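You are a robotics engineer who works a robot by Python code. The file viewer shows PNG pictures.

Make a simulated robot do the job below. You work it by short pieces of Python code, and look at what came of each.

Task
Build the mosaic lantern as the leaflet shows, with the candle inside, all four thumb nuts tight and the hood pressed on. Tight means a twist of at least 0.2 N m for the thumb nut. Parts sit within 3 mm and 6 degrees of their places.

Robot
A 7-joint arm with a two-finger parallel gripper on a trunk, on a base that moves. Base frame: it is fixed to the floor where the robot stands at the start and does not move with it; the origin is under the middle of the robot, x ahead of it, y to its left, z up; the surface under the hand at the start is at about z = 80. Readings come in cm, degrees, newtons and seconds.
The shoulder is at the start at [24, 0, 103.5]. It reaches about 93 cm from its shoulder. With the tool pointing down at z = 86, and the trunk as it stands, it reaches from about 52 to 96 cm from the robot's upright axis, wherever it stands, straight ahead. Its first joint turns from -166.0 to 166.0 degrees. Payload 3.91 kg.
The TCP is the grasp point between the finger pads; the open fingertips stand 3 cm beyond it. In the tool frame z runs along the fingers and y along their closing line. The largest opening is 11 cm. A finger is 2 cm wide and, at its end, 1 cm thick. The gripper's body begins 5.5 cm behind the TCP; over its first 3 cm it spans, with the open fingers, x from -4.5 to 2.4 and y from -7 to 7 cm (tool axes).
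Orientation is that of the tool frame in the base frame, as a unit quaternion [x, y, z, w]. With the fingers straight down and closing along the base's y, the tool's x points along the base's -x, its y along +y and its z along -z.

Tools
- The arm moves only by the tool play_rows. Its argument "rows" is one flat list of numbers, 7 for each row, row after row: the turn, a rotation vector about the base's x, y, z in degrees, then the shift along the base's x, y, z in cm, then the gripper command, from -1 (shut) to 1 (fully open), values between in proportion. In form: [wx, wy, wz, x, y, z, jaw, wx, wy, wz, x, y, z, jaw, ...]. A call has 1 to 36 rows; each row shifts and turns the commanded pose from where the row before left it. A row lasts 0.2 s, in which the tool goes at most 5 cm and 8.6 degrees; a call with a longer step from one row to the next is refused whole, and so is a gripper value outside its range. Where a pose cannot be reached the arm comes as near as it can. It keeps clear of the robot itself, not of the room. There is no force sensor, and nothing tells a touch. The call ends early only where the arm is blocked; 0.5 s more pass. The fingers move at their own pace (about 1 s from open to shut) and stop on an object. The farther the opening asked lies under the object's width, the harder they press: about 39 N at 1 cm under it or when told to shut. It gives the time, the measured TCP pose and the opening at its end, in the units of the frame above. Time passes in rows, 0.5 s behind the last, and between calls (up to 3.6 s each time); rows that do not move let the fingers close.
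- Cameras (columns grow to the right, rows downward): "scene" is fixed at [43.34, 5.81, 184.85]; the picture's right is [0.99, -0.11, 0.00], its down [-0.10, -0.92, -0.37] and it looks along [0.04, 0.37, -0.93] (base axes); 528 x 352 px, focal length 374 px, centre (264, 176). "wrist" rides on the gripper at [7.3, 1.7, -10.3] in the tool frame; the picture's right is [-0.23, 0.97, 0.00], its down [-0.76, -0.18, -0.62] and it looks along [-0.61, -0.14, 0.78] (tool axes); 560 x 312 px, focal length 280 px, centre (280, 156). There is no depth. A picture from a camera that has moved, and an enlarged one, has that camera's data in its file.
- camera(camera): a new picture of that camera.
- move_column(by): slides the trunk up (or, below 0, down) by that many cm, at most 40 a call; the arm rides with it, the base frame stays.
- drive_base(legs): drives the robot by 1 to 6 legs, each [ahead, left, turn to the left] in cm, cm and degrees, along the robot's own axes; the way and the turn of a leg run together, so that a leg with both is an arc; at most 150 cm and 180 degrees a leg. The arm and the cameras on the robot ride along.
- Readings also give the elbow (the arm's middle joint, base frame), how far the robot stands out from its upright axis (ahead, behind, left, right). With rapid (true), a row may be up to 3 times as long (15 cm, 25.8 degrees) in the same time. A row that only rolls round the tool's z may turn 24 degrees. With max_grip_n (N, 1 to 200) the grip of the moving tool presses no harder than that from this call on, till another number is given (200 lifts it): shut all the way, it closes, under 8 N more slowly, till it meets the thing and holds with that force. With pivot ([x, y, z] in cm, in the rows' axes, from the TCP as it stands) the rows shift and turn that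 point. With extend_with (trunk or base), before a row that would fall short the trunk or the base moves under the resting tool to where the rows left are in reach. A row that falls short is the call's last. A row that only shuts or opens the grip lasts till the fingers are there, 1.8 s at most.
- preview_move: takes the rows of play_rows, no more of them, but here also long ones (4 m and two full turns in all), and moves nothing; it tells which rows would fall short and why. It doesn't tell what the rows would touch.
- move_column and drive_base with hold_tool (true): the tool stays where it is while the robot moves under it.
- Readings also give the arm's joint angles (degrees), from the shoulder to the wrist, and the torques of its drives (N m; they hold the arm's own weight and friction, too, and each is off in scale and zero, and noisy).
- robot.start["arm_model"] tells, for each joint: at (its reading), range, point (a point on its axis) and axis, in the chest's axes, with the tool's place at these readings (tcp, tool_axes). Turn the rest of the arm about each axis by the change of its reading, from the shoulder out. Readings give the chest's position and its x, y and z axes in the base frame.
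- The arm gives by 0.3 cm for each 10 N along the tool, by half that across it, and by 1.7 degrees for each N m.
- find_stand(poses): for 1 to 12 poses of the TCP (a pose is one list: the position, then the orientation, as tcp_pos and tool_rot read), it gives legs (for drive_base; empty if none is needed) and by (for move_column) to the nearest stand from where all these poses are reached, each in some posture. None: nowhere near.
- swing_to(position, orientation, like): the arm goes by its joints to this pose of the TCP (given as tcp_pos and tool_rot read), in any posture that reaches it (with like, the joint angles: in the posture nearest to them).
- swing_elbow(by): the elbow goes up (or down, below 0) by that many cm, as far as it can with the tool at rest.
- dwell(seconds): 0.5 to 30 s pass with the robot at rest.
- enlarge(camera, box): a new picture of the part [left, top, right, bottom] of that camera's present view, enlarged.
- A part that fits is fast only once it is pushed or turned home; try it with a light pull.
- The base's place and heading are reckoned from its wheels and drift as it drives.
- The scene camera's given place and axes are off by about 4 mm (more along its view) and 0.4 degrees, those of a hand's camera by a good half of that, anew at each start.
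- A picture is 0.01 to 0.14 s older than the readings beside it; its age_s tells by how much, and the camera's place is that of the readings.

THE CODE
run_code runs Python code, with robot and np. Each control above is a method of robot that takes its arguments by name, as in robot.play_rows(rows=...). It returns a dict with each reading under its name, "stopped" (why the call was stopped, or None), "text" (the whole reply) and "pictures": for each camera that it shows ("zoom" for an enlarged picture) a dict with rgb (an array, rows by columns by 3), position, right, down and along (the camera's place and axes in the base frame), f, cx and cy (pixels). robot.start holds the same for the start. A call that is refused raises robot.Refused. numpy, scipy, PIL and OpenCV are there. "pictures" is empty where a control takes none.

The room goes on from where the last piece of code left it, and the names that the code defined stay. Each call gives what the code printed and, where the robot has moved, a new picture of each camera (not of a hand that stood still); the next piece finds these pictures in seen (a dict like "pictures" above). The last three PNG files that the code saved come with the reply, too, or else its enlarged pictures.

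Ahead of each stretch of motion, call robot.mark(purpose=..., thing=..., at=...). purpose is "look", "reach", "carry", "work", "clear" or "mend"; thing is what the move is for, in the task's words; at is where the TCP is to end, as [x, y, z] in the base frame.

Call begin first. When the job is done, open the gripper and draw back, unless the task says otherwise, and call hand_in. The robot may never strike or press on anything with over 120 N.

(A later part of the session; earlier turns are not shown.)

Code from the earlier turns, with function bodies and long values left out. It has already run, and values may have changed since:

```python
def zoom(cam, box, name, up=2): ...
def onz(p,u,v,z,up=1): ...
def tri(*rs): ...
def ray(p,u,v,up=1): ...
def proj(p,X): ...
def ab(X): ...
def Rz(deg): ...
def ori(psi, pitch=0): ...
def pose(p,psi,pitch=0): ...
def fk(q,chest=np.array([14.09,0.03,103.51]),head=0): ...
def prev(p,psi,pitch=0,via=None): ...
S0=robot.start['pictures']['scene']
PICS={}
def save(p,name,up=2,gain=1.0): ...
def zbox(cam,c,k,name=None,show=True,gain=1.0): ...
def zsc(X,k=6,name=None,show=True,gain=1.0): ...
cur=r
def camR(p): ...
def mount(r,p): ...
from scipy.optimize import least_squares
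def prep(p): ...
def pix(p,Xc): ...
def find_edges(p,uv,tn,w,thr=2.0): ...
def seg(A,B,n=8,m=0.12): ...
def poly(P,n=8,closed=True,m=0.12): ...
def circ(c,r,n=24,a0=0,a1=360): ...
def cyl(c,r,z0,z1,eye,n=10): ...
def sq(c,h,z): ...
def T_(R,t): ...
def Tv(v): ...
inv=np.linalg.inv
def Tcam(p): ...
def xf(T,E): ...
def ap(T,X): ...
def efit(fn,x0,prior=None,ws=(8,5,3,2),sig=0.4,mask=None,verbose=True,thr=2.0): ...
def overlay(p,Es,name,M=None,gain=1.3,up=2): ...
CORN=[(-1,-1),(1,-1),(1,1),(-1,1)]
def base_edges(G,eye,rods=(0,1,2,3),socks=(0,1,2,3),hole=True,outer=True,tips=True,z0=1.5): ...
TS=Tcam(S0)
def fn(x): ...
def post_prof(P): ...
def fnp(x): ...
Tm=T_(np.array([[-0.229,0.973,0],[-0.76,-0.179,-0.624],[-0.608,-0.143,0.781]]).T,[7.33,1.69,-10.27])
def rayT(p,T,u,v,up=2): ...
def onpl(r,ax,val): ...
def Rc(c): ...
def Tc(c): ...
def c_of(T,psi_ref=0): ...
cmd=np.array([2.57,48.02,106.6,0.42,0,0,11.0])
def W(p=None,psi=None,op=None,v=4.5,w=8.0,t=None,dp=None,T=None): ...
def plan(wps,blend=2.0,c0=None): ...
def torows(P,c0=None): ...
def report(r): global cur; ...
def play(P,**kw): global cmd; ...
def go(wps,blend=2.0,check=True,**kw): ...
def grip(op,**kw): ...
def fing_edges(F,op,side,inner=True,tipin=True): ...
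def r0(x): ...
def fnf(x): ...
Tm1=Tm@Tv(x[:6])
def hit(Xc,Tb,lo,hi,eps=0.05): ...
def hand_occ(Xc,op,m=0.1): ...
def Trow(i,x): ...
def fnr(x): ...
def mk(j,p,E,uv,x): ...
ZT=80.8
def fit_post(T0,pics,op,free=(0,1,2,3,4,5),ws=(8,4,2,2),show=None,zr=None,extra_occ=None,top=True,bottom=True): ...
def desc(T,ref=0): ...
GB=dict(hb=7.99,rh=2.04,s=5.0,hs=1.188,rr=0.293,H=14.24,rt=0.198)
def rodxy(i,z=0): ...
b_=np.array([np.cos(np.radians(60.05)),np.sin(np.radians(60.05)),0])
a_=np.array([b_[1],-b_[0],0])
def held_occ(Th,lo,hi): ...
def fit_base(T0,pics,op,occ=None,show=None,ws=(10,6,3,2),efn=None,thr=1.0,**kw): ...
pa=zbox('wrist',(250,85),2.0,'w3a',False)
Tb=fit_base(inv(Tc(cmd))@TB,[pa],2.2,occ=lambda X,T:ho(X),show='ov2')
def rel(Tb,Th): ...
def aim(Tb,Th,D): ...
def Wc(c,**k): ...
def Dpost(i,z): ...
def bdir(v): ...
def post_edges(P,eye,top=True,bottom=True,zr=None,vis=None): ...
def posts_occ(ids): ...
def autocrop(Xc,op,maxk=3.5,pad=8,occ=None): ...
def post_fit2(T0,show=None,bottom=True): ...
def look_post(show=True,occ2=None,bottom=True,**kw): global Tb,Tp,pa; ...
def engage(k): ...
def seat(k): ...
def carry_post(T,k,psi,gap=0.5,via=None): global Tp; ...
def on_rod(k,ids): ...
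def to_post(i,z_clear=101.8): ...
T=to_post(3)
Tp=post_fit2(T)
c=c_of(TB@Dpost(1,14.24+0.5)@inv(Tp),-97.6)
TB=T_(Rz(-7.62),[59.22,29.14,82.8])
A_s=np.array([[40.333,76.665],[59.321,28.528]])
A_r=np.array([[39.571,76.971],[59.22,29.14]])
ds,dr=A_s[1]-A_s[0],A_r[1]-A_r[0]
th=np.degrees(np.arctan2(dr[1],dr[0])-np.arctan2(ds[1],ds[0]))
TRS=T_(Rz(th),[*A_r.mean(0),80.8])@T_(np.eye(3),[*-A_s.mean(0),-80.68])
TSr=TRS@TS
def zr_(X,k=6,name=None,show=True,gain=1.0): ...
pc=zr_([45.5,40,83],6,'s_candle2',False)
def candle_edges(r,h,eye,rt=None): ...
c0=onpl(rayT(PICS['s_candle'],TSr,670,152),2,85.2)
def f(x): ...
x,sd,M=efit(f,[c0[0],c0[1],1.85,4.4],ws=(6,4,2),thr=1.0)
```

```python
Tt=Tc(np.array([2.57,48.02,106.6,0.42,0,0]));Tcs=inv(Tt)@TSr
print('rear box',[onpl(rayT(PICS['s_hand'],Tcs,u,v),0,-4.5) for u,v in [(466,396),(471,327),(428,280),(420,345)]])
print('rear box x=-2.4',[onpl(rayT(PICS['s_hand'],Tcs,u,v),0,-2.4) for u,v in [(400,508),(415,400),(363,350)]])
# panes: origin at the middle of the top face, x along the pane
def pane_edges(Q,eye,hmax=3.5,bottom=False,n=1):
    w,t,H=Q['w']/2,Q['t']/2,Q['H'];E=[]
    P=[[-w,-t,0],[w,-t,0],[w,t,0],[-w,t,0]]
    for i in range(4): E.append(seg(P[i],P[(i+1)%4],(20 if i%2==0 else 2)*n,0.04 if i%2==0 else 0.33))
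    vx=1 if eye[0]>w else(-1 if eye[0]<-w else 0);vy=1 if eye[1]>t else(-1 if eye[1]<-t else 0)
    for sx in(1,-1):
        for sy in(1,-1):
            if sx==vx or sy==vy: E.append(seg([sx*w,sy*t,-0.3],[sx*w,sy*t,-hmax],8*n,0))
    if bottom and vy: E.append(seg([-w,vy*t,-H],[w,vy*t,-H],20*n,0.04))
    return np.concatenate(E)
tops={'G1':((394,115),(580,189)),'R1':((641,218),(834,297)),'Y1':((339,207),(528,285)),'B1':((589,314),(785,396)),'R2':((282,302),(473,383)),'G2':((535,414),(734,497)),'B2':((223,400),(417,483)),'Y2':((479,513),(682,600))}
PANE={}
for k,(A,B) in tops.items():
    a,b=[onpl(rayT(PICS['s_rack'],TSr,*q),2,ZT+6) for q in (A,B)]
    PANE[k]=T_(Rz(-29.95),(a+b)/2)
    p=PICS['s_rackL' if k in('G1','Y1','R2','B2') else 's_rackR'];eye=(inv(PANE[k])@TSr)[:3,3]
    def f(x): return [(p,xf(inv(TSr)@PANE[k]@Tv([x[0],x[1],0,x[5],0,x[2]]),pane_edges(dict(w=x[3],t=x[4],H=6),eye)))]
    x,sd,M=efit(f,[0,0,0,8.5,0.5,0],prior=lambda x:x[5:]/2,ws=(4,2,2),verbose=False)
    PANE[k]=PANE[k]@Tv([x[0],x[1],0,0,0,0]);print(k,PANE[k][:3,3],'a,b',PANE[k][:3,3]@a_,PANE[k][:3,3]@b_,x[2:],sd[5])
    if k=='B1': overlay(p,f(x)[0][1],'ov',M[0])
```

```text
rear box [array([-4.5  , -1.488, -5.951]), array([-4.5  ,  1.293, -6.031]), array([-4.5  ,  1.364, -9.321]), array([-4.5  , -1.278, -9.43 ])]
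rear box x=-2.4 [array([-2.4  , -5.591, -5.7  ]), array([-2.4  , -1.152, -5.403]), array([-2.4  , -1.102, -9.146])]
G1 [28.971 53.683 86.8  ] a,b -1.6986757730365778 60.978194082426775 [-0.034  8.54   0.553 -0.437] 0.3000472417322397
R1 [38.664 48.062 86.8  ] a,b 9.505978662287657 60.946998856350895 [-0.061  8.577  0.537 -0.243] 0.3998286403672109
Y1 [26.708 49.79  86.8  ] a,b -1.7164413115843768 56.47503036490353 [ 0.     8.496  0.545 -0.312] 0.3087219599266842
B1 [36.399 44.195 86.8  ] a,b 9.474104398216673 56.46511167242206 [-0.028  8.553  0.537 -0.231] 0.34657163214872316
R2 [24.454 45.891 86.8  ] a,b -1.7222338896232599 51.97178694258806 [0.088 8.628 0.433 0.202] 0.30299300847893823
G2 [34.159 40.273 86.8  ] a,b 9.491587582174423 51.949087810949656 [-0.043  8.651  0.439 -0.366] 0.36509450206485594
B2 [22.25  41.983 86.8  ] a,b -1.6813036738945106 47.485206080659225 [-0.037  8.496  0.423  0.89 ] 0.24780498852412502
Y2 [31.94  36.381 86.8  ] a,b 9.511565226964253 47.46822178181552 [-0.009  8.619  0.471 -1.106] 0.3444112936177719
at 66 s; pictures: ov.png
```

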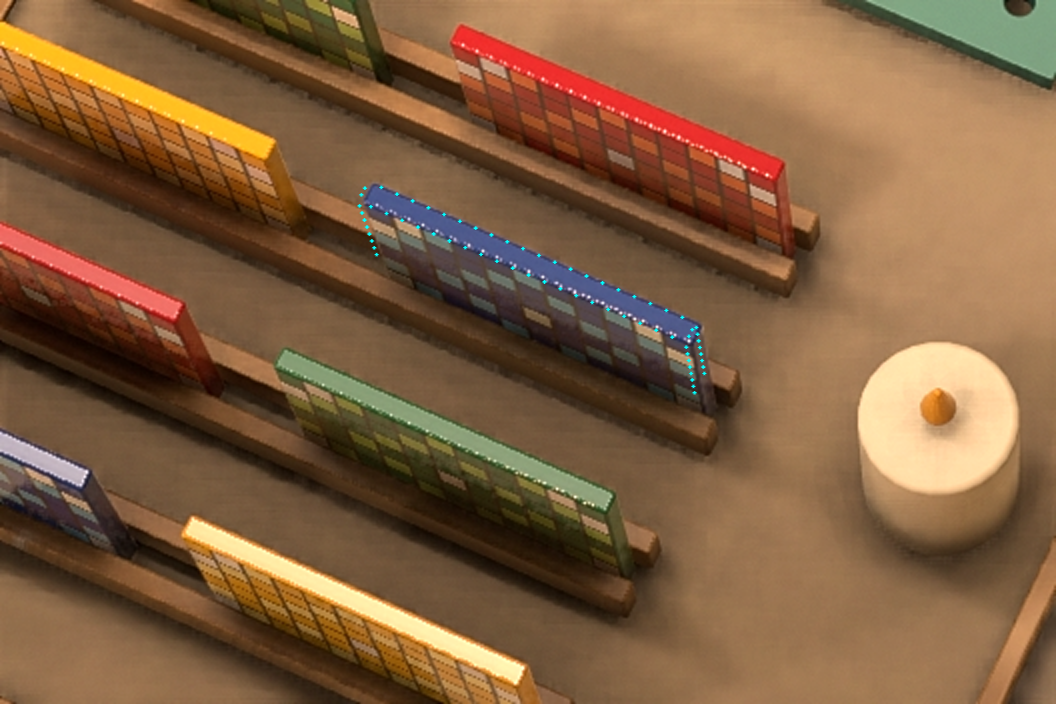

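```python
pg=np.array([45.56,39.97,86.7])
robot.mark(purpose='clear',thing='post',at=[cmd[0],cmd[1],102])
grip(3.8)
robot.mark(purpose='reach',thing='candle',at=pg.tolist())
go([W([cmd[0],cmd[1],103.0],v=3.5),W([pg[0]+1.0,pg[1]-0.8,102.3],-97.6,5.4,t=[0,0]),W(pg+[0,0,9],v=4),W(pg+[0,0,2.5],v=3.2),W(pg,v=1.8)])
def fit_candle(op,T0,show='ov',fit_h=False):
    p=zbox('wrist',(283,115),2.2);eye=(inv(T0)@Tm1)[:3,3]
    def TT(x): return T0@Tv([x[0],x[1],x[2],0,0,0])
    def f(x): return [(p,xf(inv(Tm1)@TT(x),candle_edges(1.9,x[3],eye)))]
    x,sd,M=efit(f,[0,0,0,4.5],prior=lambda x:np.array([(x[3]-HC)/(0.5 if fit_h else 0.01),x[2]/0.3]),ws=(12,8,4,2),mask=lambda j,p,E,uv,x:~hand_occ(E[:,0],op,0.0),thr=1.0)
    overlay(p,f(x)[0][1],show,M[0],1.2);print(x,sd);return TT(x),x[3]
HC=4.5
Tk,h=fit_candle(5.4,inv(Tc(cmd))@T_(np.eye(3),[45.56,39.97,ZT]),fit_h=True);print(Tk[:3,3],h,(Tc(cmd)@Tk)[:3,3])
```

```text
t 67.1 stopped None cmd [ 63.551  23.492  94.538 -97.936  -0.253   0.185   3.8  ] grip 3.78 
  read-cmd [-0.001  0.138 -0.038 -0.091 -0.047  0.161]  
  q [68.3, 102.2, -97.0, 105.8, -79.9, 80.5, -15.8] tau [0.97, 16.74, 10.71, -1.07, -0.06, -0.05, -0.07] elbow [45.91, -7.41, 120.59] trunk [-65.0, 3.2]
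t 70.5 stopped None cmd [ 45.56  39.97  86.7  -97.6    0.     0.     5.4 ] grip 5.39 
  read-cmd [-0.05   0.2   -0.2    0.058 -0.162  0.011]  
  q [44.5, 98.2, -105.2, 121.3, -90.7, 72.9, 23.7] tau [0.89, 15.25, 9.64, -0.13, -0.13, -0.12, -0.08] elbow [51.65, 6.25, 117.5] trunk [-65.0, 3.2]
n [19] med|r| [0.66]
[-0.024 -0.021  0.101  4.783] [0.007 0.013 0.257 0.258]
[-0.024 -0.021  5.799] 4.7829440000018755 [45.536 39.949 80.901]
at 71 s; pictures: scene, wrist, ov.png
```

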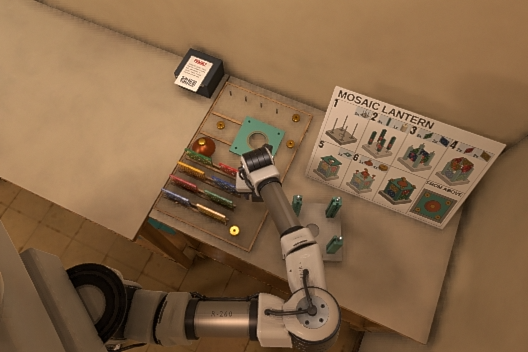

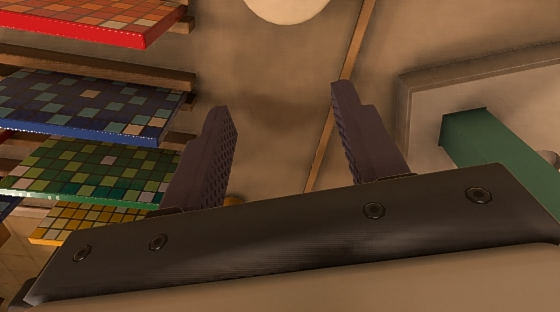

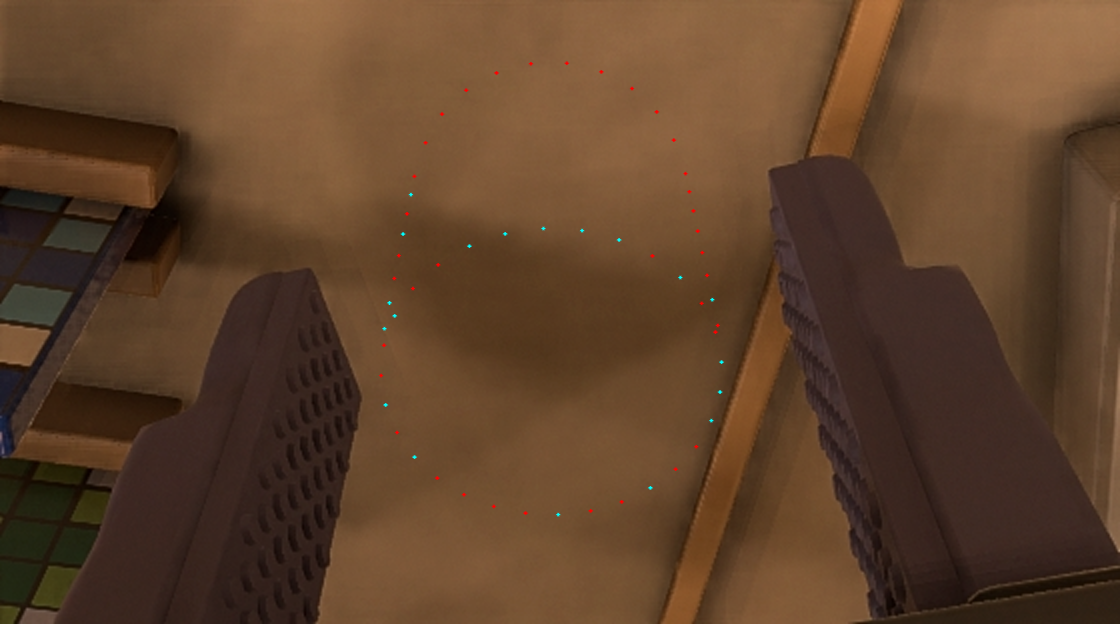

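```python
zbox('wrist',(285,30),2.5,'m1',True,1.2)
zr_([46,44,86],4,'m2',True,1.3)
zbox('wrist',(280,156),1.01,'m3',True,1.5)
print(cur['text'])
```

```text
clock: 70.5
tcp_pos: [45.51, 40.17, 86.5]
tool_rot: [0.752, 0.659, -0.001, 0.001]
grip_width: 5.39
joint angles: [44.5, 98.2, -105.2, 121.3, -90.7, 72.9, 23.7]
joint torques: [0.89, 15.25, 9.64, -0.13, -0.13, -0.12, -0.08]
elbow: [51.65, 6.25, 117.5]
joints allow a turn about the tool's z of: [150.0, -190.0]
trunk travel left (down, up): [-65.0, 3.2]
robot x, y, heading: [-4.93, -0.63, 30.4]
stands out: [72.2, 34.0, 34.0, 34.0]
chest position: [7.54, 6.47, 113.58]
chest axes: [[0.8627, 0.5058, 0.0], [-0.5058, 0.8627, 0.0], [0.0, 0.0, 1.0]]
at 71 s; pictures: m1.png, m2.png, m3.png
```

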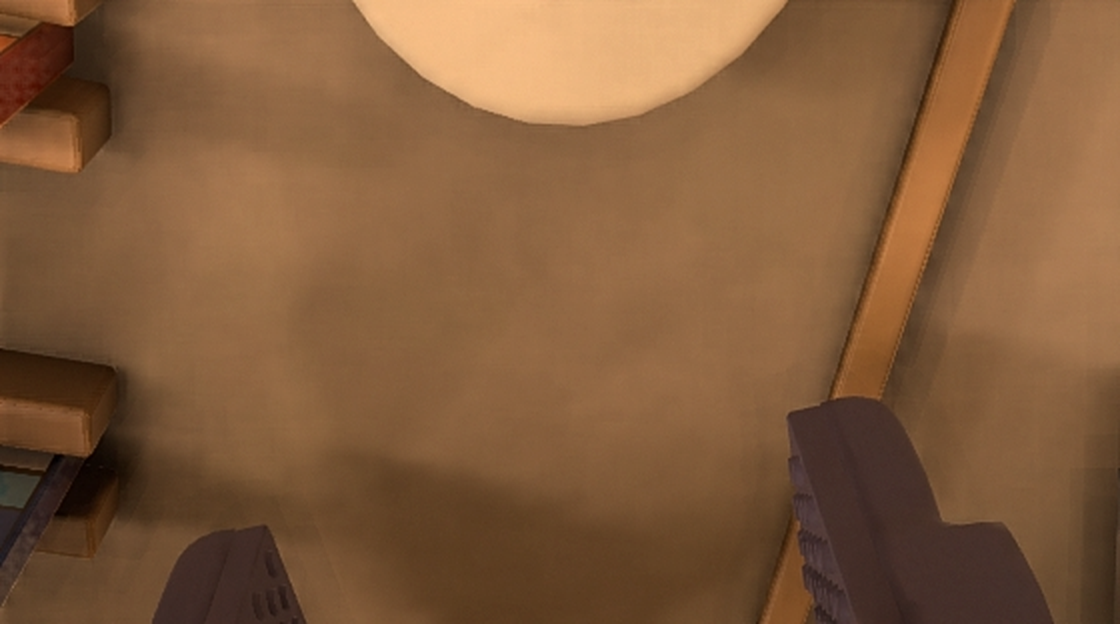

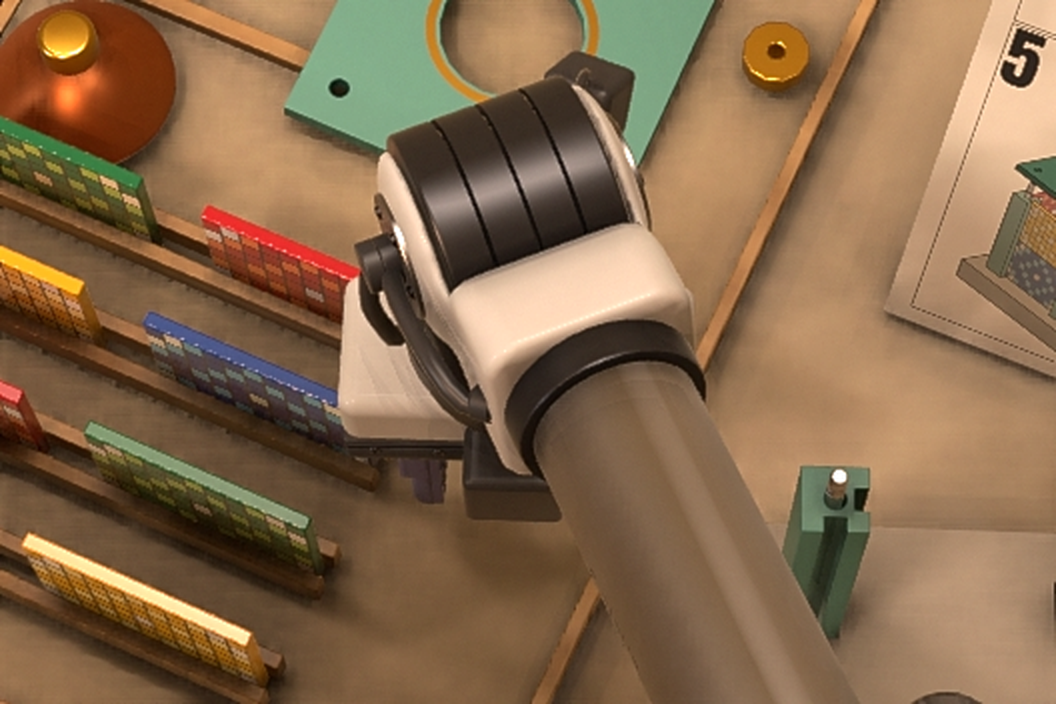

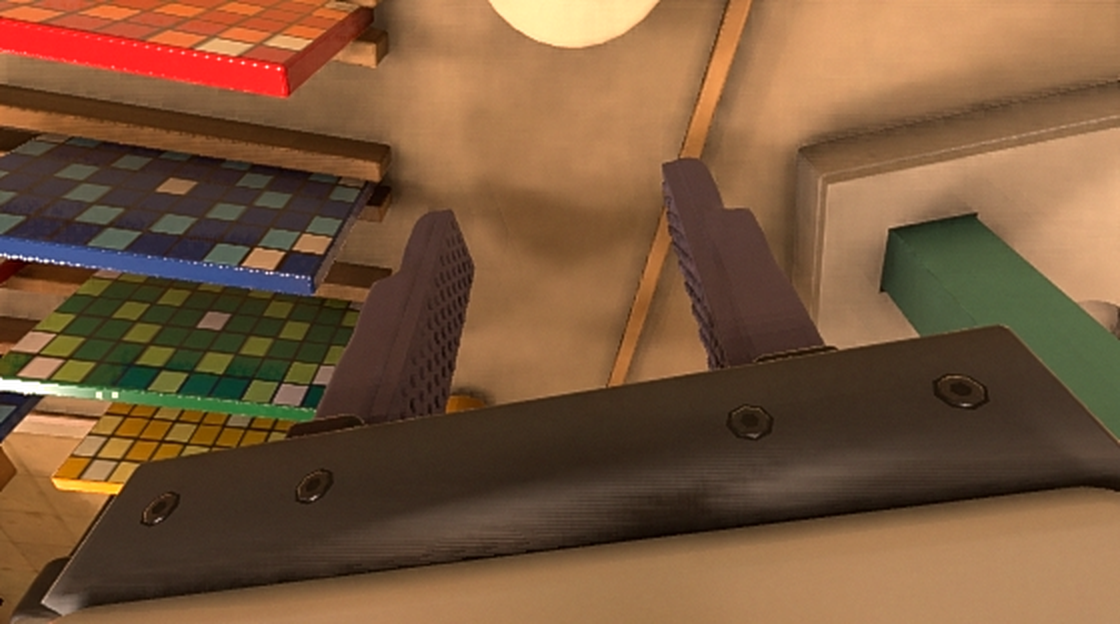

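```python
Tw=Tc(cmd)@Tm1
arc=[(355,2),(383,42),(424,76),(472,105),(527,122),(583,125),(640,116),(692,94),(737,63),(786,2)]
for z in (84,85.3,86.5):
    P=np.array([onpl(rayT(PICS['m1'],Tw,*q),2,z) for q in arc])
    s=least_squares(lambda x:np.hypot(P[:,0]-x[0],P[:,1]-x[1])-x[2],[46,46,1.9]);print(z,s.x,np.abs(s.fun).max())
r=robot.camera(camera='wrist');print(np.abs(r['pictures']['wrist']['rgb'][:30,230:340].astype(int)-seen['wrist']['rgb'][:30,230:340]).mean())
for k in ('B1','R1'): 
    E=xf(inv(Tw)@PANE[k],pane_edges(dict(w=8.6,t=.5,H=6),(inv(PANE[k])@Tw)[:3,3]))
    if k=='B1':E0=E
overlay(PICS['m3'],[E0,E,xf(inv(Tw)@TB,base_edges(GB,(inv(TB)@Tw)[:3,3],rods=()))],'ov')
```

```text
84 [48.07  45.977  2.153] 0.0177662966279577
85.3 [48.075 46.078  1.938] 0.015994211381196166
86.5 [48.08  46.172  1.74 ] 0.014358442120156578
6.399090909090909
at 71 s; pictures: ov.png
```

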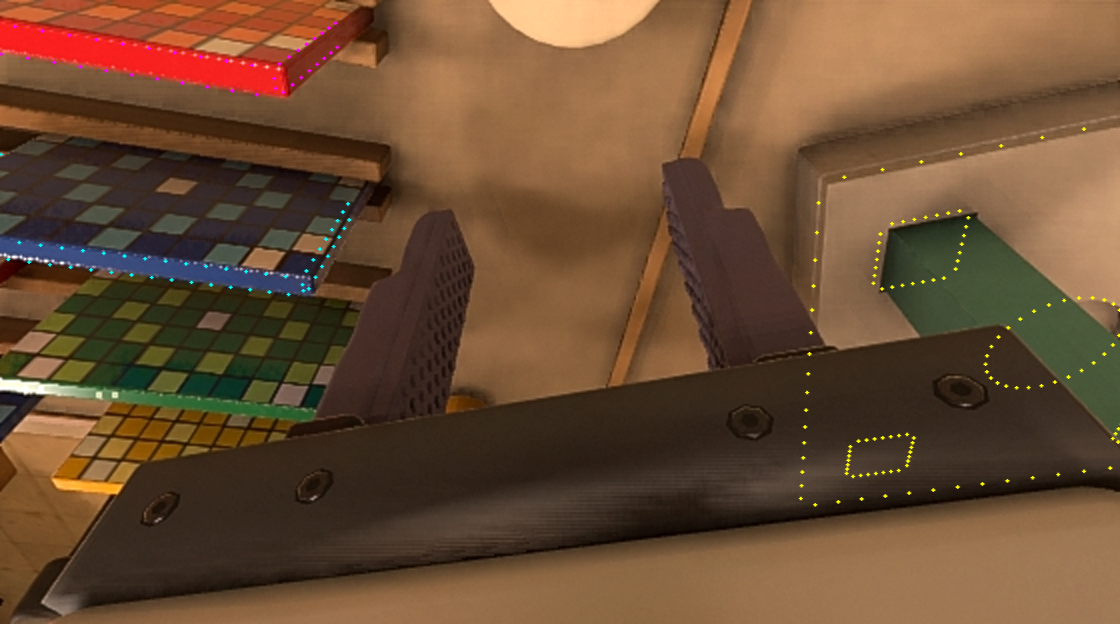

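```python
pg=np.array([48.07,46.08,86.8])
xB=Rz(-7.6).apply([0,1,0])
robot.mark(purpose='reach',thing='candle',at=pg.tolist())
go([W(pg-4.3*xB,v=2),W(pg,v=2)],blend=1.5)
Tk,h=fit_candle(5.4,inv(Tc(cmd))@T_(np.eye(3),[48.07,46.08,ZT]),fit_h=True);print(Tk[:3,3],h,(Tc(cmd)@Tk)[:3,3])
```

```text
t 71.9 stopped None cmd [ 48.07  46.08  86.8  -97.6    0.     0.     5.4 ] grip 5.39 
  read-cmd [-0.18   0.19   0.08   0.058 -0.151  0.172]  
  q [35.7, 96.7, -104.3, 109.1, -88.1, 74.5, 20.1] tau [1.35, 17.32, 10.73, -0.04, -0.2, -0.07, -0.06] elbow [52.13, 11.63, 117.08] trunk [-65.0, 3.2]
n [56] med|r| [0.25]
[-0.024  0.067 -0.122  4.885] [0.004 0.008 0.032 0.024]
[ 0.063 -0.033  6.122] 4.885450711863889 [48.046 46.147 80.678]
at 72 s; pictures: scene, wrist, ov.png
```

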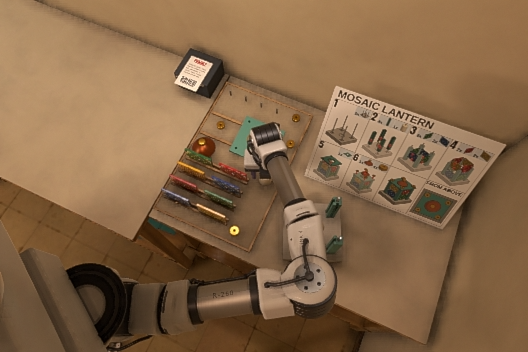

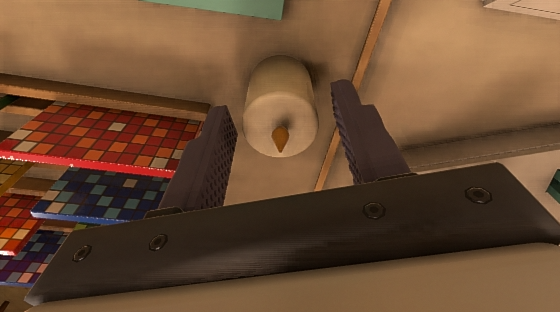

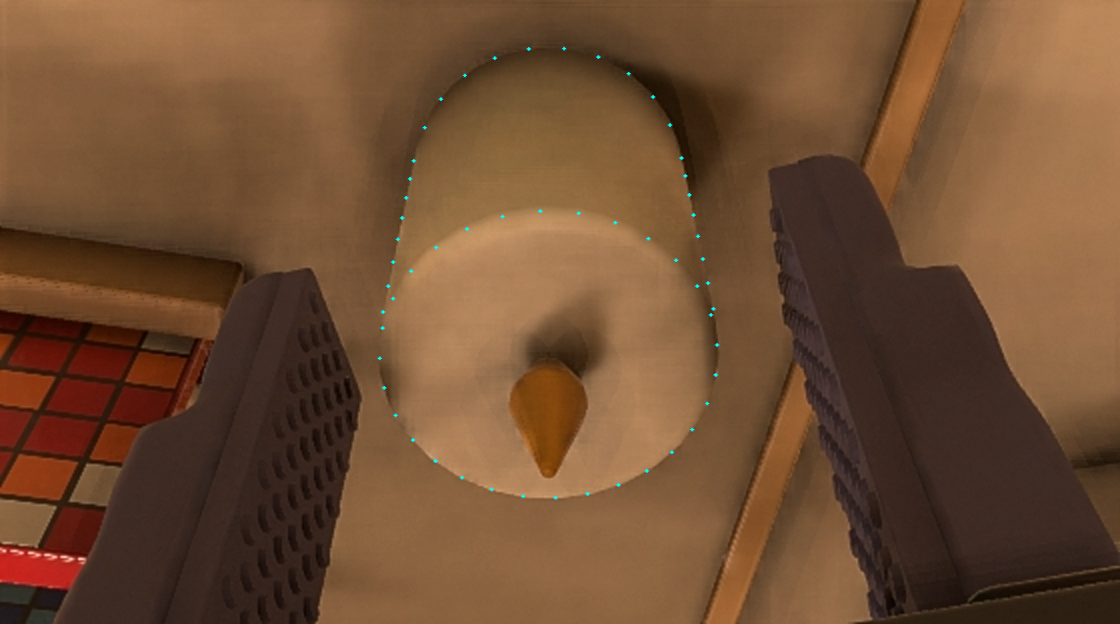

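```python
HC=4.9
grip(0,max_grip_n=15)
ctr=TB[:3,3]
robot.mark(purpose='carry',thing='candle',at=[ctr[0],ctr[1],88.6])
go([W(dp=[0,0,4],v=2.5),W([50,43.5,104.8]),W([ctr[0],ctr[1],105.5],v=4),W([ctr[0],ctr[1],101.5],v=3)])
Tk,h=fit_candle(3.8,Tk);print(Tk[:3,3])
def lantern_occ(X,T,panes=()):
    o=posts_occ([0,1,2,3])(X,T)
    for Tp_ in panes: o|=hit(X,T@Tp_,[-4.4,-.35,-6],[4.4,.35,0.1],0.0)
    return o
def lantern_edges(eye,hole=True):
    E=[poly(sq((0,0),GB['hb'],0),30,m=0.03)]
    if hole:E.append(circ([0,0,0],GB['rh'],30))
    for sx,sy in CORN:
        E.append(circ([5*sx,5*sy,GB['H']],GB['rt'],10));E.append(cyl((5*sx,5*sy),0.3,12.6,13.9,eye,6))
    return np.concatenate(E)
def look_base(op,ho=None,panes=(),show='ov2',hole=True):
    global Tb,pa
    T0=inv(Tc(cmd))@TB;ho=ho or (lambda X:np.zeros(len(X),bool))
    Xc=xf(inv(Tm1)@T0,lantern_edges((inv(T0)@Tm1)[:3,3],hole))[:,0]
    pa=autocrop(Xc,op,occ=ho(Xc)|lantern_occ(Xc,inv(Tm1)@T0,panes))
    Tb=fit_base(T0,[pa],op,occ=lambda X,T:ho(X)|lantern_occ(X,T,panes),show=show,efn=lambda e:lantern_edges(e,hole))
    print('base from cmd',rel(np.eye(4),Tc(cmd)@Tb),'from cam',rel(np.eye(4),Tcam(pa)@inv(Tm)@Tb))
look_base(3.8,held_occ(Tk,[-1.9,-1.9,0],[1.9,1.9,5]));print('candle in base',rel(Tb,Tk))
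```

```text
t 73.5 stopped None cmd [ 48.07  46.08  86.8  -97.6    0.     0.     0.  ] grip 3.63 
  read-cmd [-0.13   0.19   0.09  -0.104 -0.075  0.086]  
  q [35.7, 96.8, -104.3, 109.0, -88.0, 74.4, 20.3] tau [0.65, 16.91, 10.7, -0.38, -0.12, -0.05, 0.03] elbow [52.13, 11.63, 117.08] trunk [-65.0, 3.2]
t 76.6 stopped None cmd [ 59.22  29.14 101.5  -97.6    0.     0.     0.  ] grip 3.63 
  read-cmd [ 0.03  -0.07   0.14  -0.104  0.086  0.075]  
  q [64.1, 104.0, -87.0, 109.5, -75.7, 88.1, -6.4] tau [0.9, 15.72, 10.34, -1.19, -0.1, -0.15, -0.05] elbow [47.02, -4.73, 122.21] trunk [-65.0, 3.2]
n [50] med|r| [0.29]
[ 0.034 -0.005 -0.015  4.897] [0.004 0.007 0.017 0.009]
[0.062 0.001 6.137]
n [78] med|r| [0.11]
sd [0.003 0.006 0.012 0.036 0.041 0.077]
base from cmd [59.272 29.059 82.783 -7.69  -0.062  0.04 ] from cam [59.284 29.166 82.806 -7.654 -0.067 -0.18 ]
candle in base [-0.046  0.129 12.58   7.69   0.067 -0.031]
at 77 s; pictures: scene, wrist, ov.png, ov2.png
```

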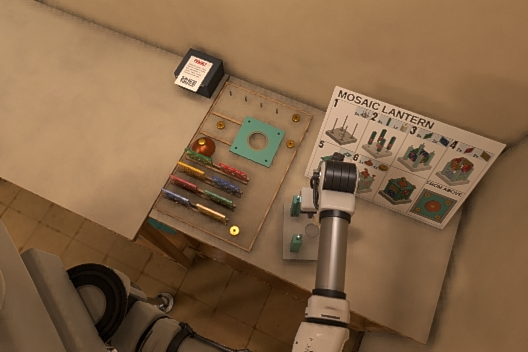

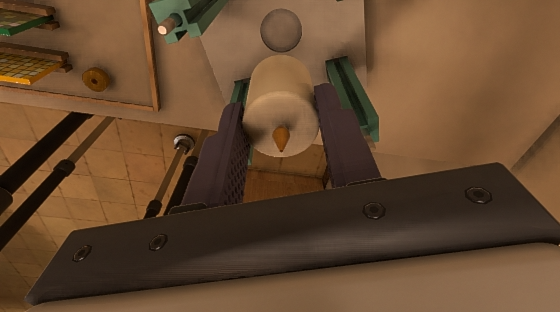

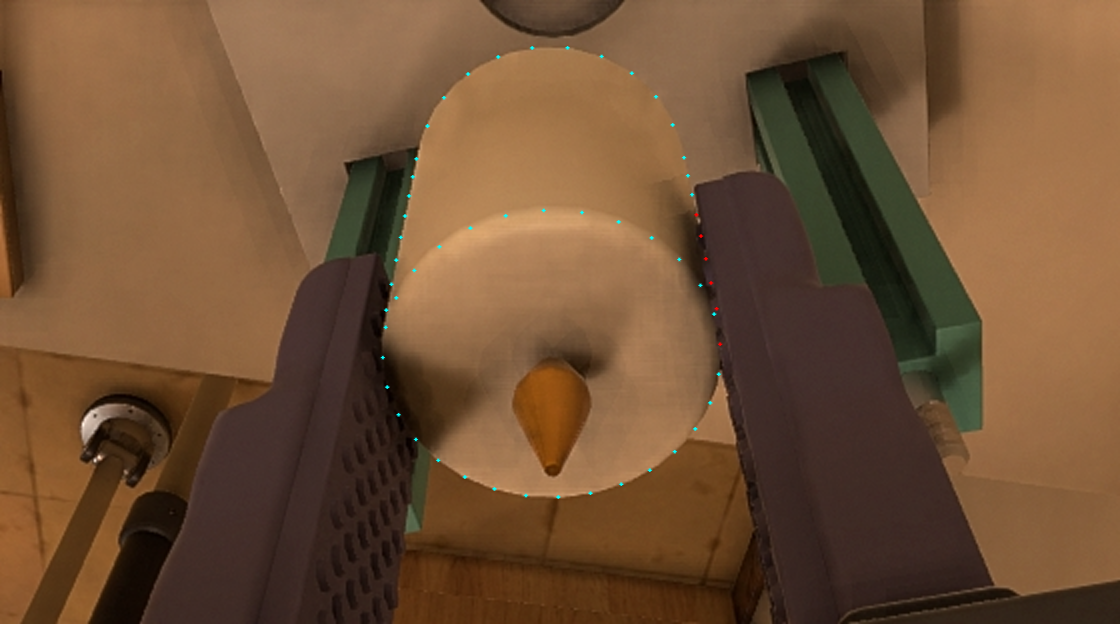

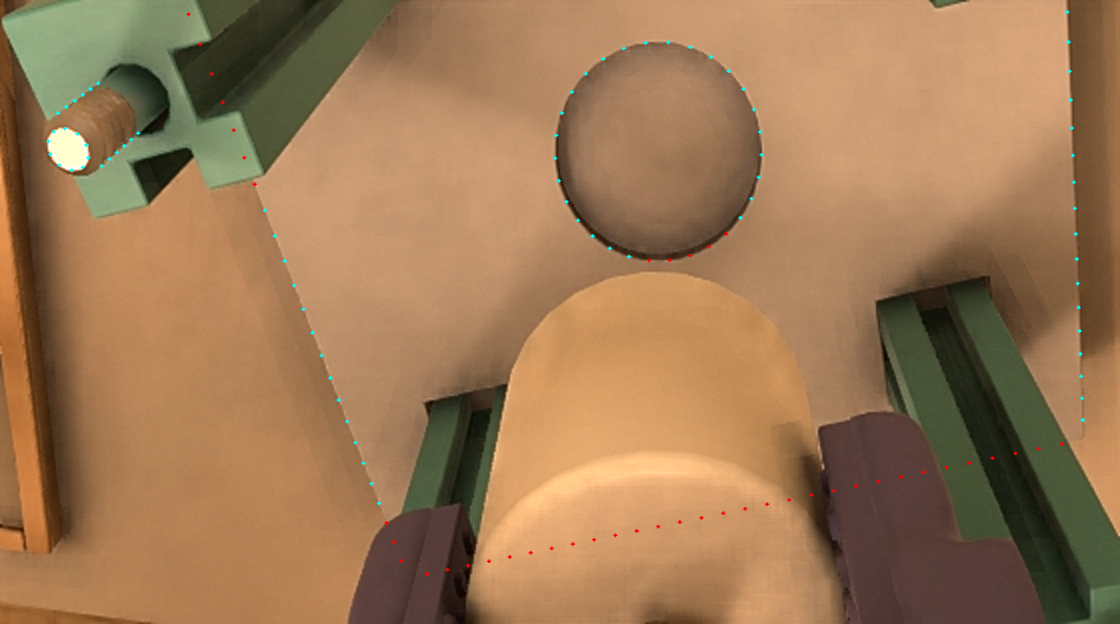

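```python
go([W(dp=bdir([0.045,-0.12,-9.5]),v=3),W(dp=[0,0,-1.9],v=1.2)],blend=1.5)
Tk,h=fit_candle(3.8,Tk,show='ov');print(Tk[:3,3])
look_base(3.8,held_occ(Tk,[-1.7,-1.7,0],[1.7,1.7,5]));print('candle in base',rel(Tb,Tk))
```

```text
t 78.2 stopped None cmd [ 59.249  29.015  90.1   -97.6     0.      0.      0.   ] grip 3.63 
  read-cmd [-0.089  0.125  0.05  -0.104  0.086  0.075]  
  q [63.0, 96.4, -98.6, 111.1, -86.9, 79.7, -4.6] tau [1.54, 16.85, 11.24, 0.09, -0.09, -0.18, -0.05] elbow [48.36, -4.87, 117.22] trunk [-65.0, 3.2]
n [51] med|r| [0.38]
[0.004 0.009 0.014 4.896] [0.004 0.007 0.018 0.009]
[0.071 0.004 6.123]
n [61] med|r| [0.1]
sd [0.008 0.01  0.019 0.05  0.03  0.12 ]
base from cmd [59.337 29.081 82.747 -7.716  0.011  0.12 ] from cam [59.041 29.037 82.716 -7.759  0.038  0.018]
candle in base [-0.075 -0.008  1.229  7.716  0.005 -0.12 ]
at 78 s; pictures: scene, wrist, ov.png, ov2.png
```

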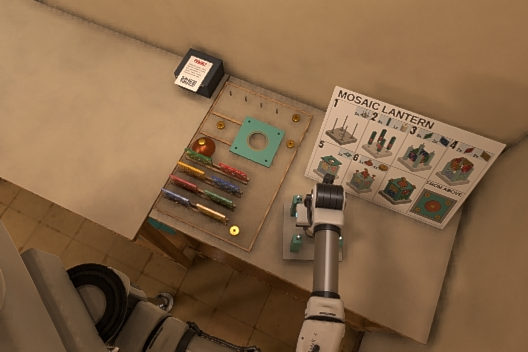

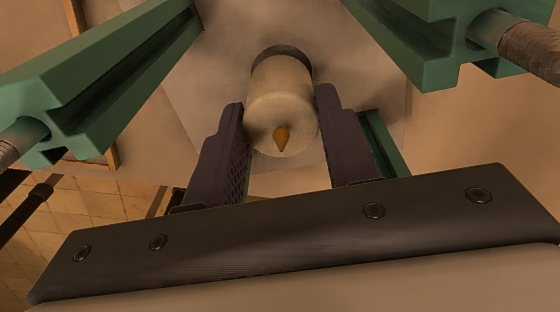

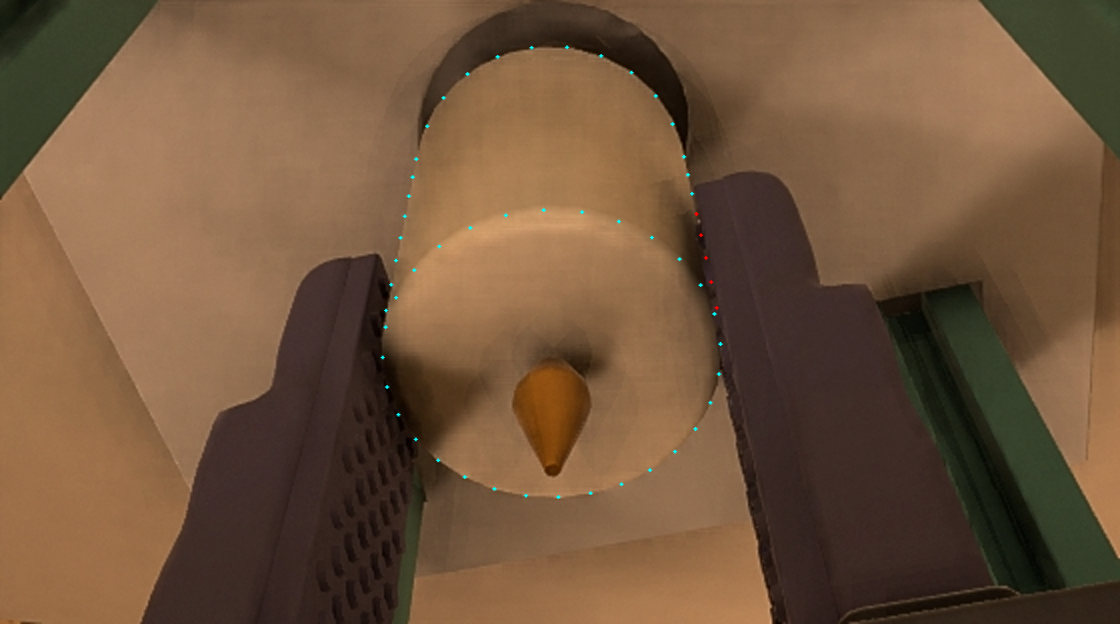

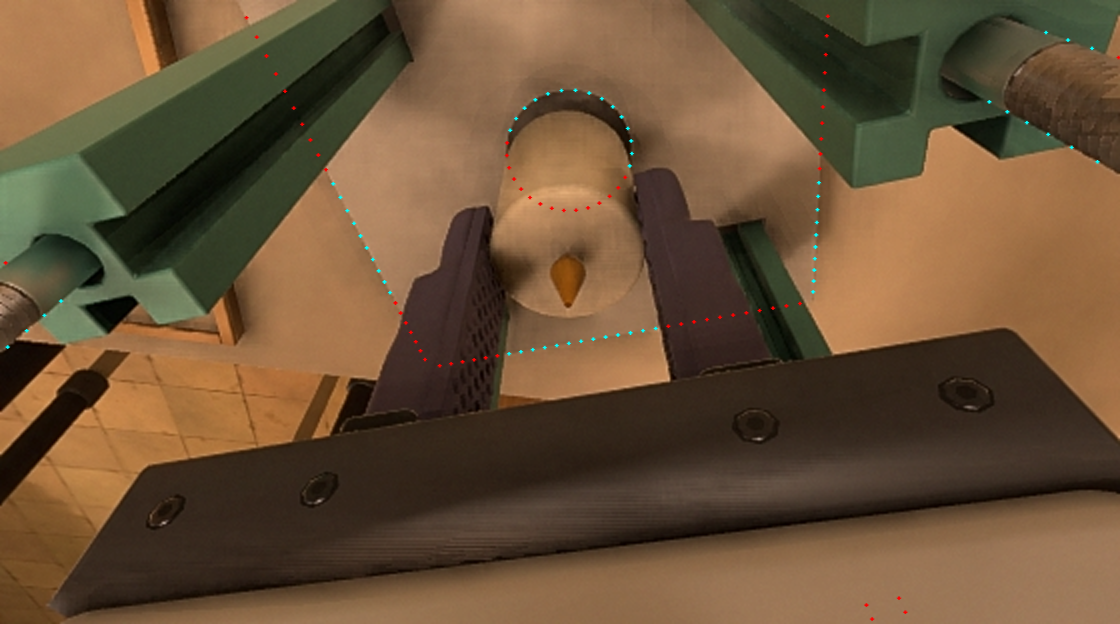

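```python
go([W(dp=bdir([0.06,0,-0.8]),v=0.8),W(dp=[0,0,-0.88],v=0.6)],blend=1)
robot.mark(purpose='clear',thing='candle',at=[cmd[0],cmd[1],101.5])
grip(5.0)
Tk,h=fit_candle(5.0,Tk,show='ov');print(Tk[:3,3])
look_base(5.0,held_occ(Tk,[-1.7,-1.7,0],[1.7,1.7,5]),show=None);print('candle in base',rel(Tb,Tk))
def scene_pane(k,show=None):
    p=zr_(PANE[k][:3,3]-[0,0,2],6);eye=(inv(PANE[k])@TSr)[:3,3]
    def f(x): return [(p,xf(inv(TSr)@PANE[k]@Tv([x[0],x[1],0,0,0,x[2]]),pane_edges(dict(w=8.55,t=0.5,H=6),eye)))]
    x,sd,M=efit(f,[0,0,0],ws=(5,3,2));print(k,x)
    if show: overlay(p,f(x)[0][1],show,M[0])
    return x
for k in ('B1','G2','B2','G1'): scene_pane(k)
```

```text
t 79.5 stopped None cmd [ 59.308  29.007  88.42  -97.6     0.      0.      0.   ] grip 3.63 
  read-cmd [-0.078 -0.017  0.03  -0.104  0.086  0.075]  
  q [62.7, 95.2, -100.3, 110.6, -88.6, 78.5, -4.5] tau [0.48, 15.87, 9.81, -0.38, -0.04, 0.06, -0.12] elbow [48.37, -4.44, 116.29] trunk [-65.0, 3.2]
t 80.2 stopped None cmd [ 59.308  29.007  88.42  -97.6     0.      0.      5.   ] grip 4.94 
  read-cmd [-0.068 -0.017  0.03  -0.104  0.086  0.075]  
  q [62.7, 95.2, -100.3, 110.7, -88.6, 78.5, -4.5] tau [1.35, 16.3, 10.82, 0.04, -0.1, -0.04, -0.08] elbow [48.37, -4.44, 116.29] trunk [-65.0, 3.2]
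n [56] med|r| [0.51]
[ 0.003  0.022 -0.019  4.9  ] [0.003 0.007 0.017 0.01 ]
[0.094 0.005 6.143]
n [45] med|r| [0.11]
sd [0.01  0.011 0.017 0.088 0.095 0.126]
base from cmd [59.289 29.102 82.738 -7.482 -0.136  0.154] from cam [59.151 29.115 82.801 -7.469 -0.073  0.073]
candle in base [ 0.035  0.004 -0.46   7.483  0.155 -0.135]
n [68] med|r| [0.3]
B1 [-0.002  0.008  0.089]
n [67] med|r| [0.42]
G2 [ 0.019 -0.022  0.114]
n [67] med|r| [0.67]
B2 [-0.021  0.011 -0.569]
n [68] med|r| [0.38]
G1 [-0.001 -0.002  0.12 ]
at 80 s; pictures: scene, wrist, ov.png
```

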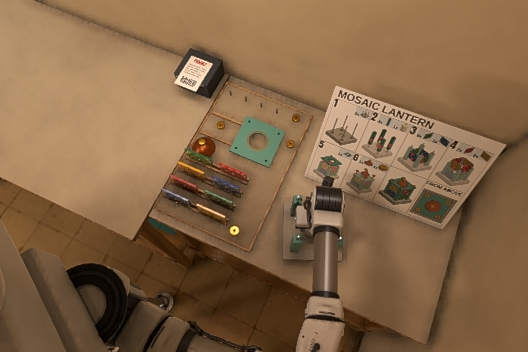

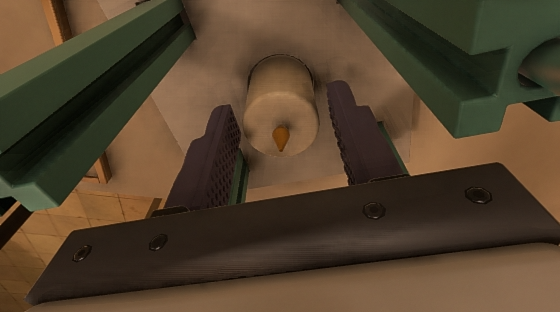

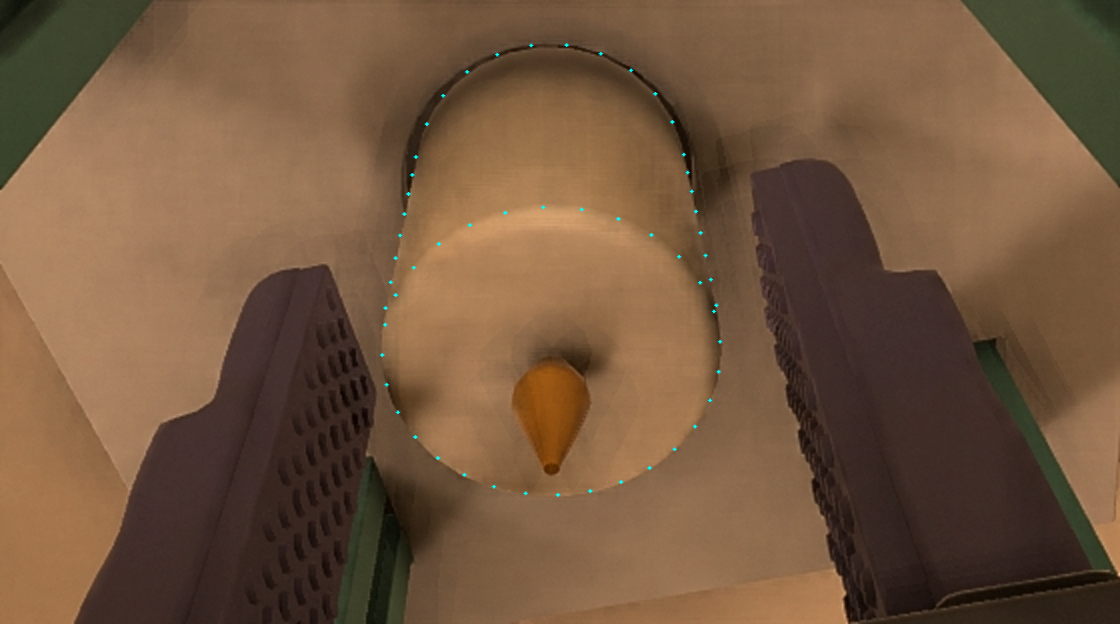

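```python
QP=dict(w=8.6,t=0.5,H=6.0);PSI_R=-29.95
def pane_pg(k): return PANE[k][:3,3]-0.6*a_+[0,0,1.4]
def to_pane(k,z_clear=101.8,hover=3.0):
    pg=pane_pg(k);c=cmd[:3].copy()
    robot.mark(purpose='reach',thing='pane',at=pg.tolist())
    d=pg[:2]-c[:2];L=np.linalg.norm(d);d/=L
    # stay high until the hand has left the lantern
    s=0
    while np.linalg.norm(c[:2]+d*s-TB[:2,3])<13: s+=0.5
    f=s/L
    go([W([c[0],c[1],z_clear+1.2],v=4),W([*(c[:2]+d*s),z_clear+0.3],cmd[3]+(PSI_R-cmd[3])*max(f,0.45),2.2),W(pg+[0,0,hover+2.0],PSI_R,t=[0,0]),W(pg+[0,0,hover],v=2)])
to_pane('B1')
pw=zbox('wrist',(283,115),1.6,'p1',False)
T0=inv(Tc(cmd))@PANE['B1']
overlay(pw,xf(inv(Tm1)@T0,pane_edges(QP,(inv(T0)@Tm1)[:3,3],5.8,True)),'ov')
```

```text
t 84.1 stopped None cmd [ 35.879  44.494  91.2   -29.95    0.      0.      2.2  ] grip 2.74 
  read-cmd [-0.009  0.096  0.07  -0.178 -0.111  0.03 ]  
  q [34.1, 96.7, -96.3, 126.8, -88.2, 81.0, -27.4] tau [0.84, 13.99, 9.69, -0.01, -0.13, -0.1, -0.12] elbow [52.09, 12.66, 117.19] trunk [-65.0, 3.2]
at 84 s; pictures: scene, wrist, ov.png
```

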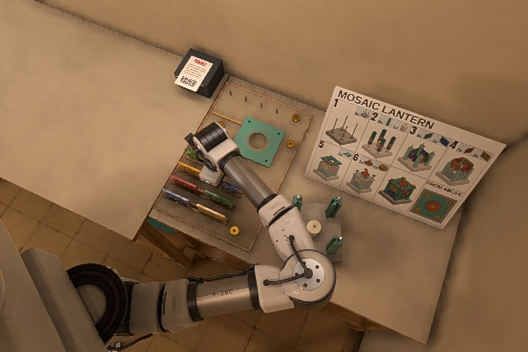

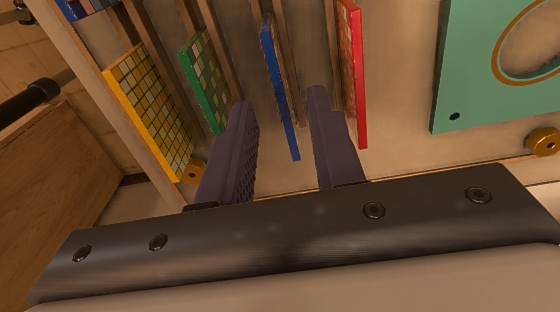

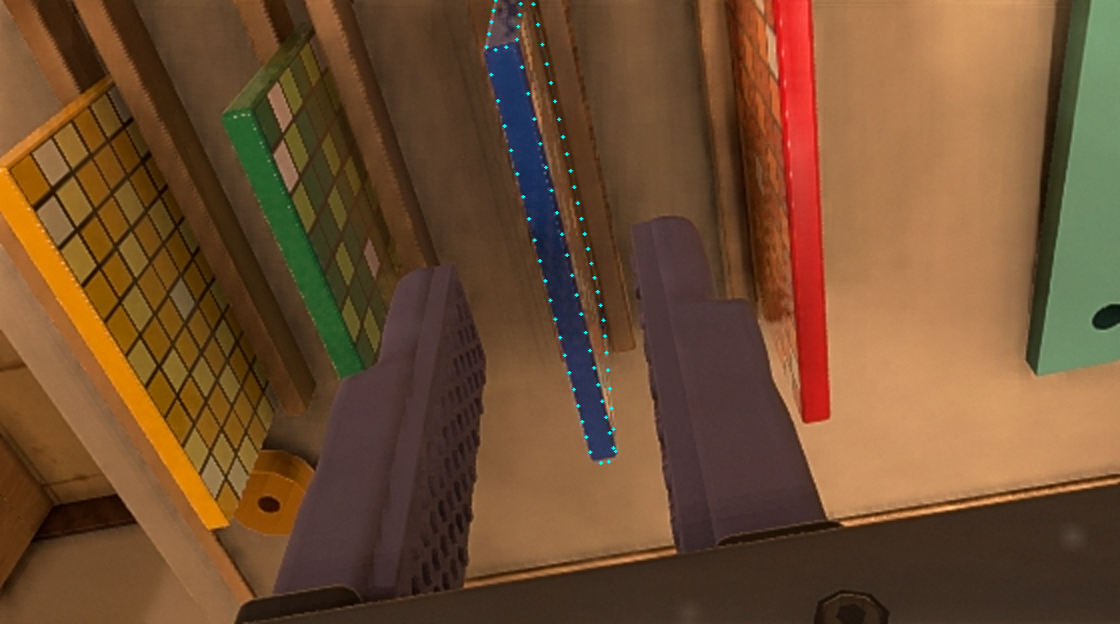

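```python
_plan=plan
def plan(wps,blend=2.0,c0=None):
    P=_plan(wps,blend,c0);o=(cmd if c0 is None else c0)[6]
    # the jaw gets one clean order instead of many tiny ones
    ch=np.nonzero(np.abs(P[:,6]-o)>0.12*abs(P[-1,6]-o)+1e-6)[0]
    if len(ch): P[:ch[0],6]=o;P[ch[0]:,6]=P[-1,6]
    return P
def pane_model(vis_bottom=True):
    w,t,H=4.3,0.25,6.0
    E=[seg([-w,-t,0],[w,-t,0],24,0.02),seg([-w,t,0],[w,t,0],24,0.02),seg([-w,-t,0],[-w,t,0],4,0.25),seg([w,-t,0],[w,t,0],4,0.25),
       seg([-w,-t,-0.2],[-w,-t,-5.8 if vis_bottom else -4.3],14,0),seg([-w,t,-0.2],[-w,t,-5.8 if vis_bottom else -4.3],14,0)]
    if vis_bottom: E+=[seg([-w,-t,-H],[-w,t,-H],4,0.25),seg([-w,t,-H],[w,t,-H],24,0.02)]
    return np.concatenate(E)
def fit_pane(T0,op,held,show='ov',occ=None,ws=(6,3,2),zsig=0.1,tsig=1.0):
    pics=[zbox('wrist',(283,100),1.55),zbox('wrist',(262,45),3.4)];Em=pane_model(held)
    def TT(x): return T0@Tv(x)
    def f(x):
        E=xf(inv(Tm1)@TT(x),Em);return [(p,E) for p in pics]
    def pr(x):
        T=TT(x);r=[x[2]/zsig,x[4]/tsig]
        if held: r+=[(T[1,3]-0.0)/0.03,np.degrees(T[1,0])/0.15,np.degrees(T[1,2])/0.15]
        return np.array(r)
    def mk(j,p,E,uv,x):
        o=hand_occ(E[:,0],op,0.03)
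        if occ:o|=occ(E[:,0])
        return ~o
    x,sd,M=efit(f,np.zeros(6),prior=pr,ws=ws,mask=mk,thr=1.0)
    if show: overlay(pics[0],f(x)[0][1],show,M[0],1.5);overlay(pics[1],f(x)[1][1],show+'b',M[1],1.5)
    print('pane',desc(TT(x)),'sd',sd);return TT(x)
Tn=fit_pane(inv(Tc(cmd))@PANE['B1'],2.7,False,None,tsig=0.3)
pg=pane_pg('B1');go([W(pg+b_*Tn[1,3],v=1.6)],blend=1.5)
Tn=fit_pane(inv(Tc(cmd))@PANE['B1'],2.2,False,tsig=0.3)
```

```text
n [84, 44] med|r| [0.43, 0.79]
pane pos [-0.538  0.042  4.395] yaw -0.12 axis-lean(x,y deg) [ 0.501 -0.454] sd [0.012 0.004 0.035 0.13  0.228 0.056]
t 85.5 stopped None cmd [ 35.9    44.531  88.2   -29.95    0.      0.      2.2  ] grip 2.26 
  read-cmd [-0.16   0.029 -0.02  -0.178 -0.191  0.17 ]  
  q [33.3, 94.7, -100.4, 126.3, -92.2, 78.9, -26.8] tau [1.07, 15.14, 10.17, 0.32, -0.05, 0.03, -0.13] elbow [52.46, 13.17, 116.08] trunk [-65.0, 3.2]
n [72, 38] med|r| [0.46, 0.33]
pane pos [-0.526  0.07   1.015] yaw -0.01 axis-lean(x,y deg) [0.283 0.48 ] sd [0.018 0.011 0.065 0.136 0.256 0.068]
at 86 s; pictures: scene, wrist, ov.png, ovb.png
```

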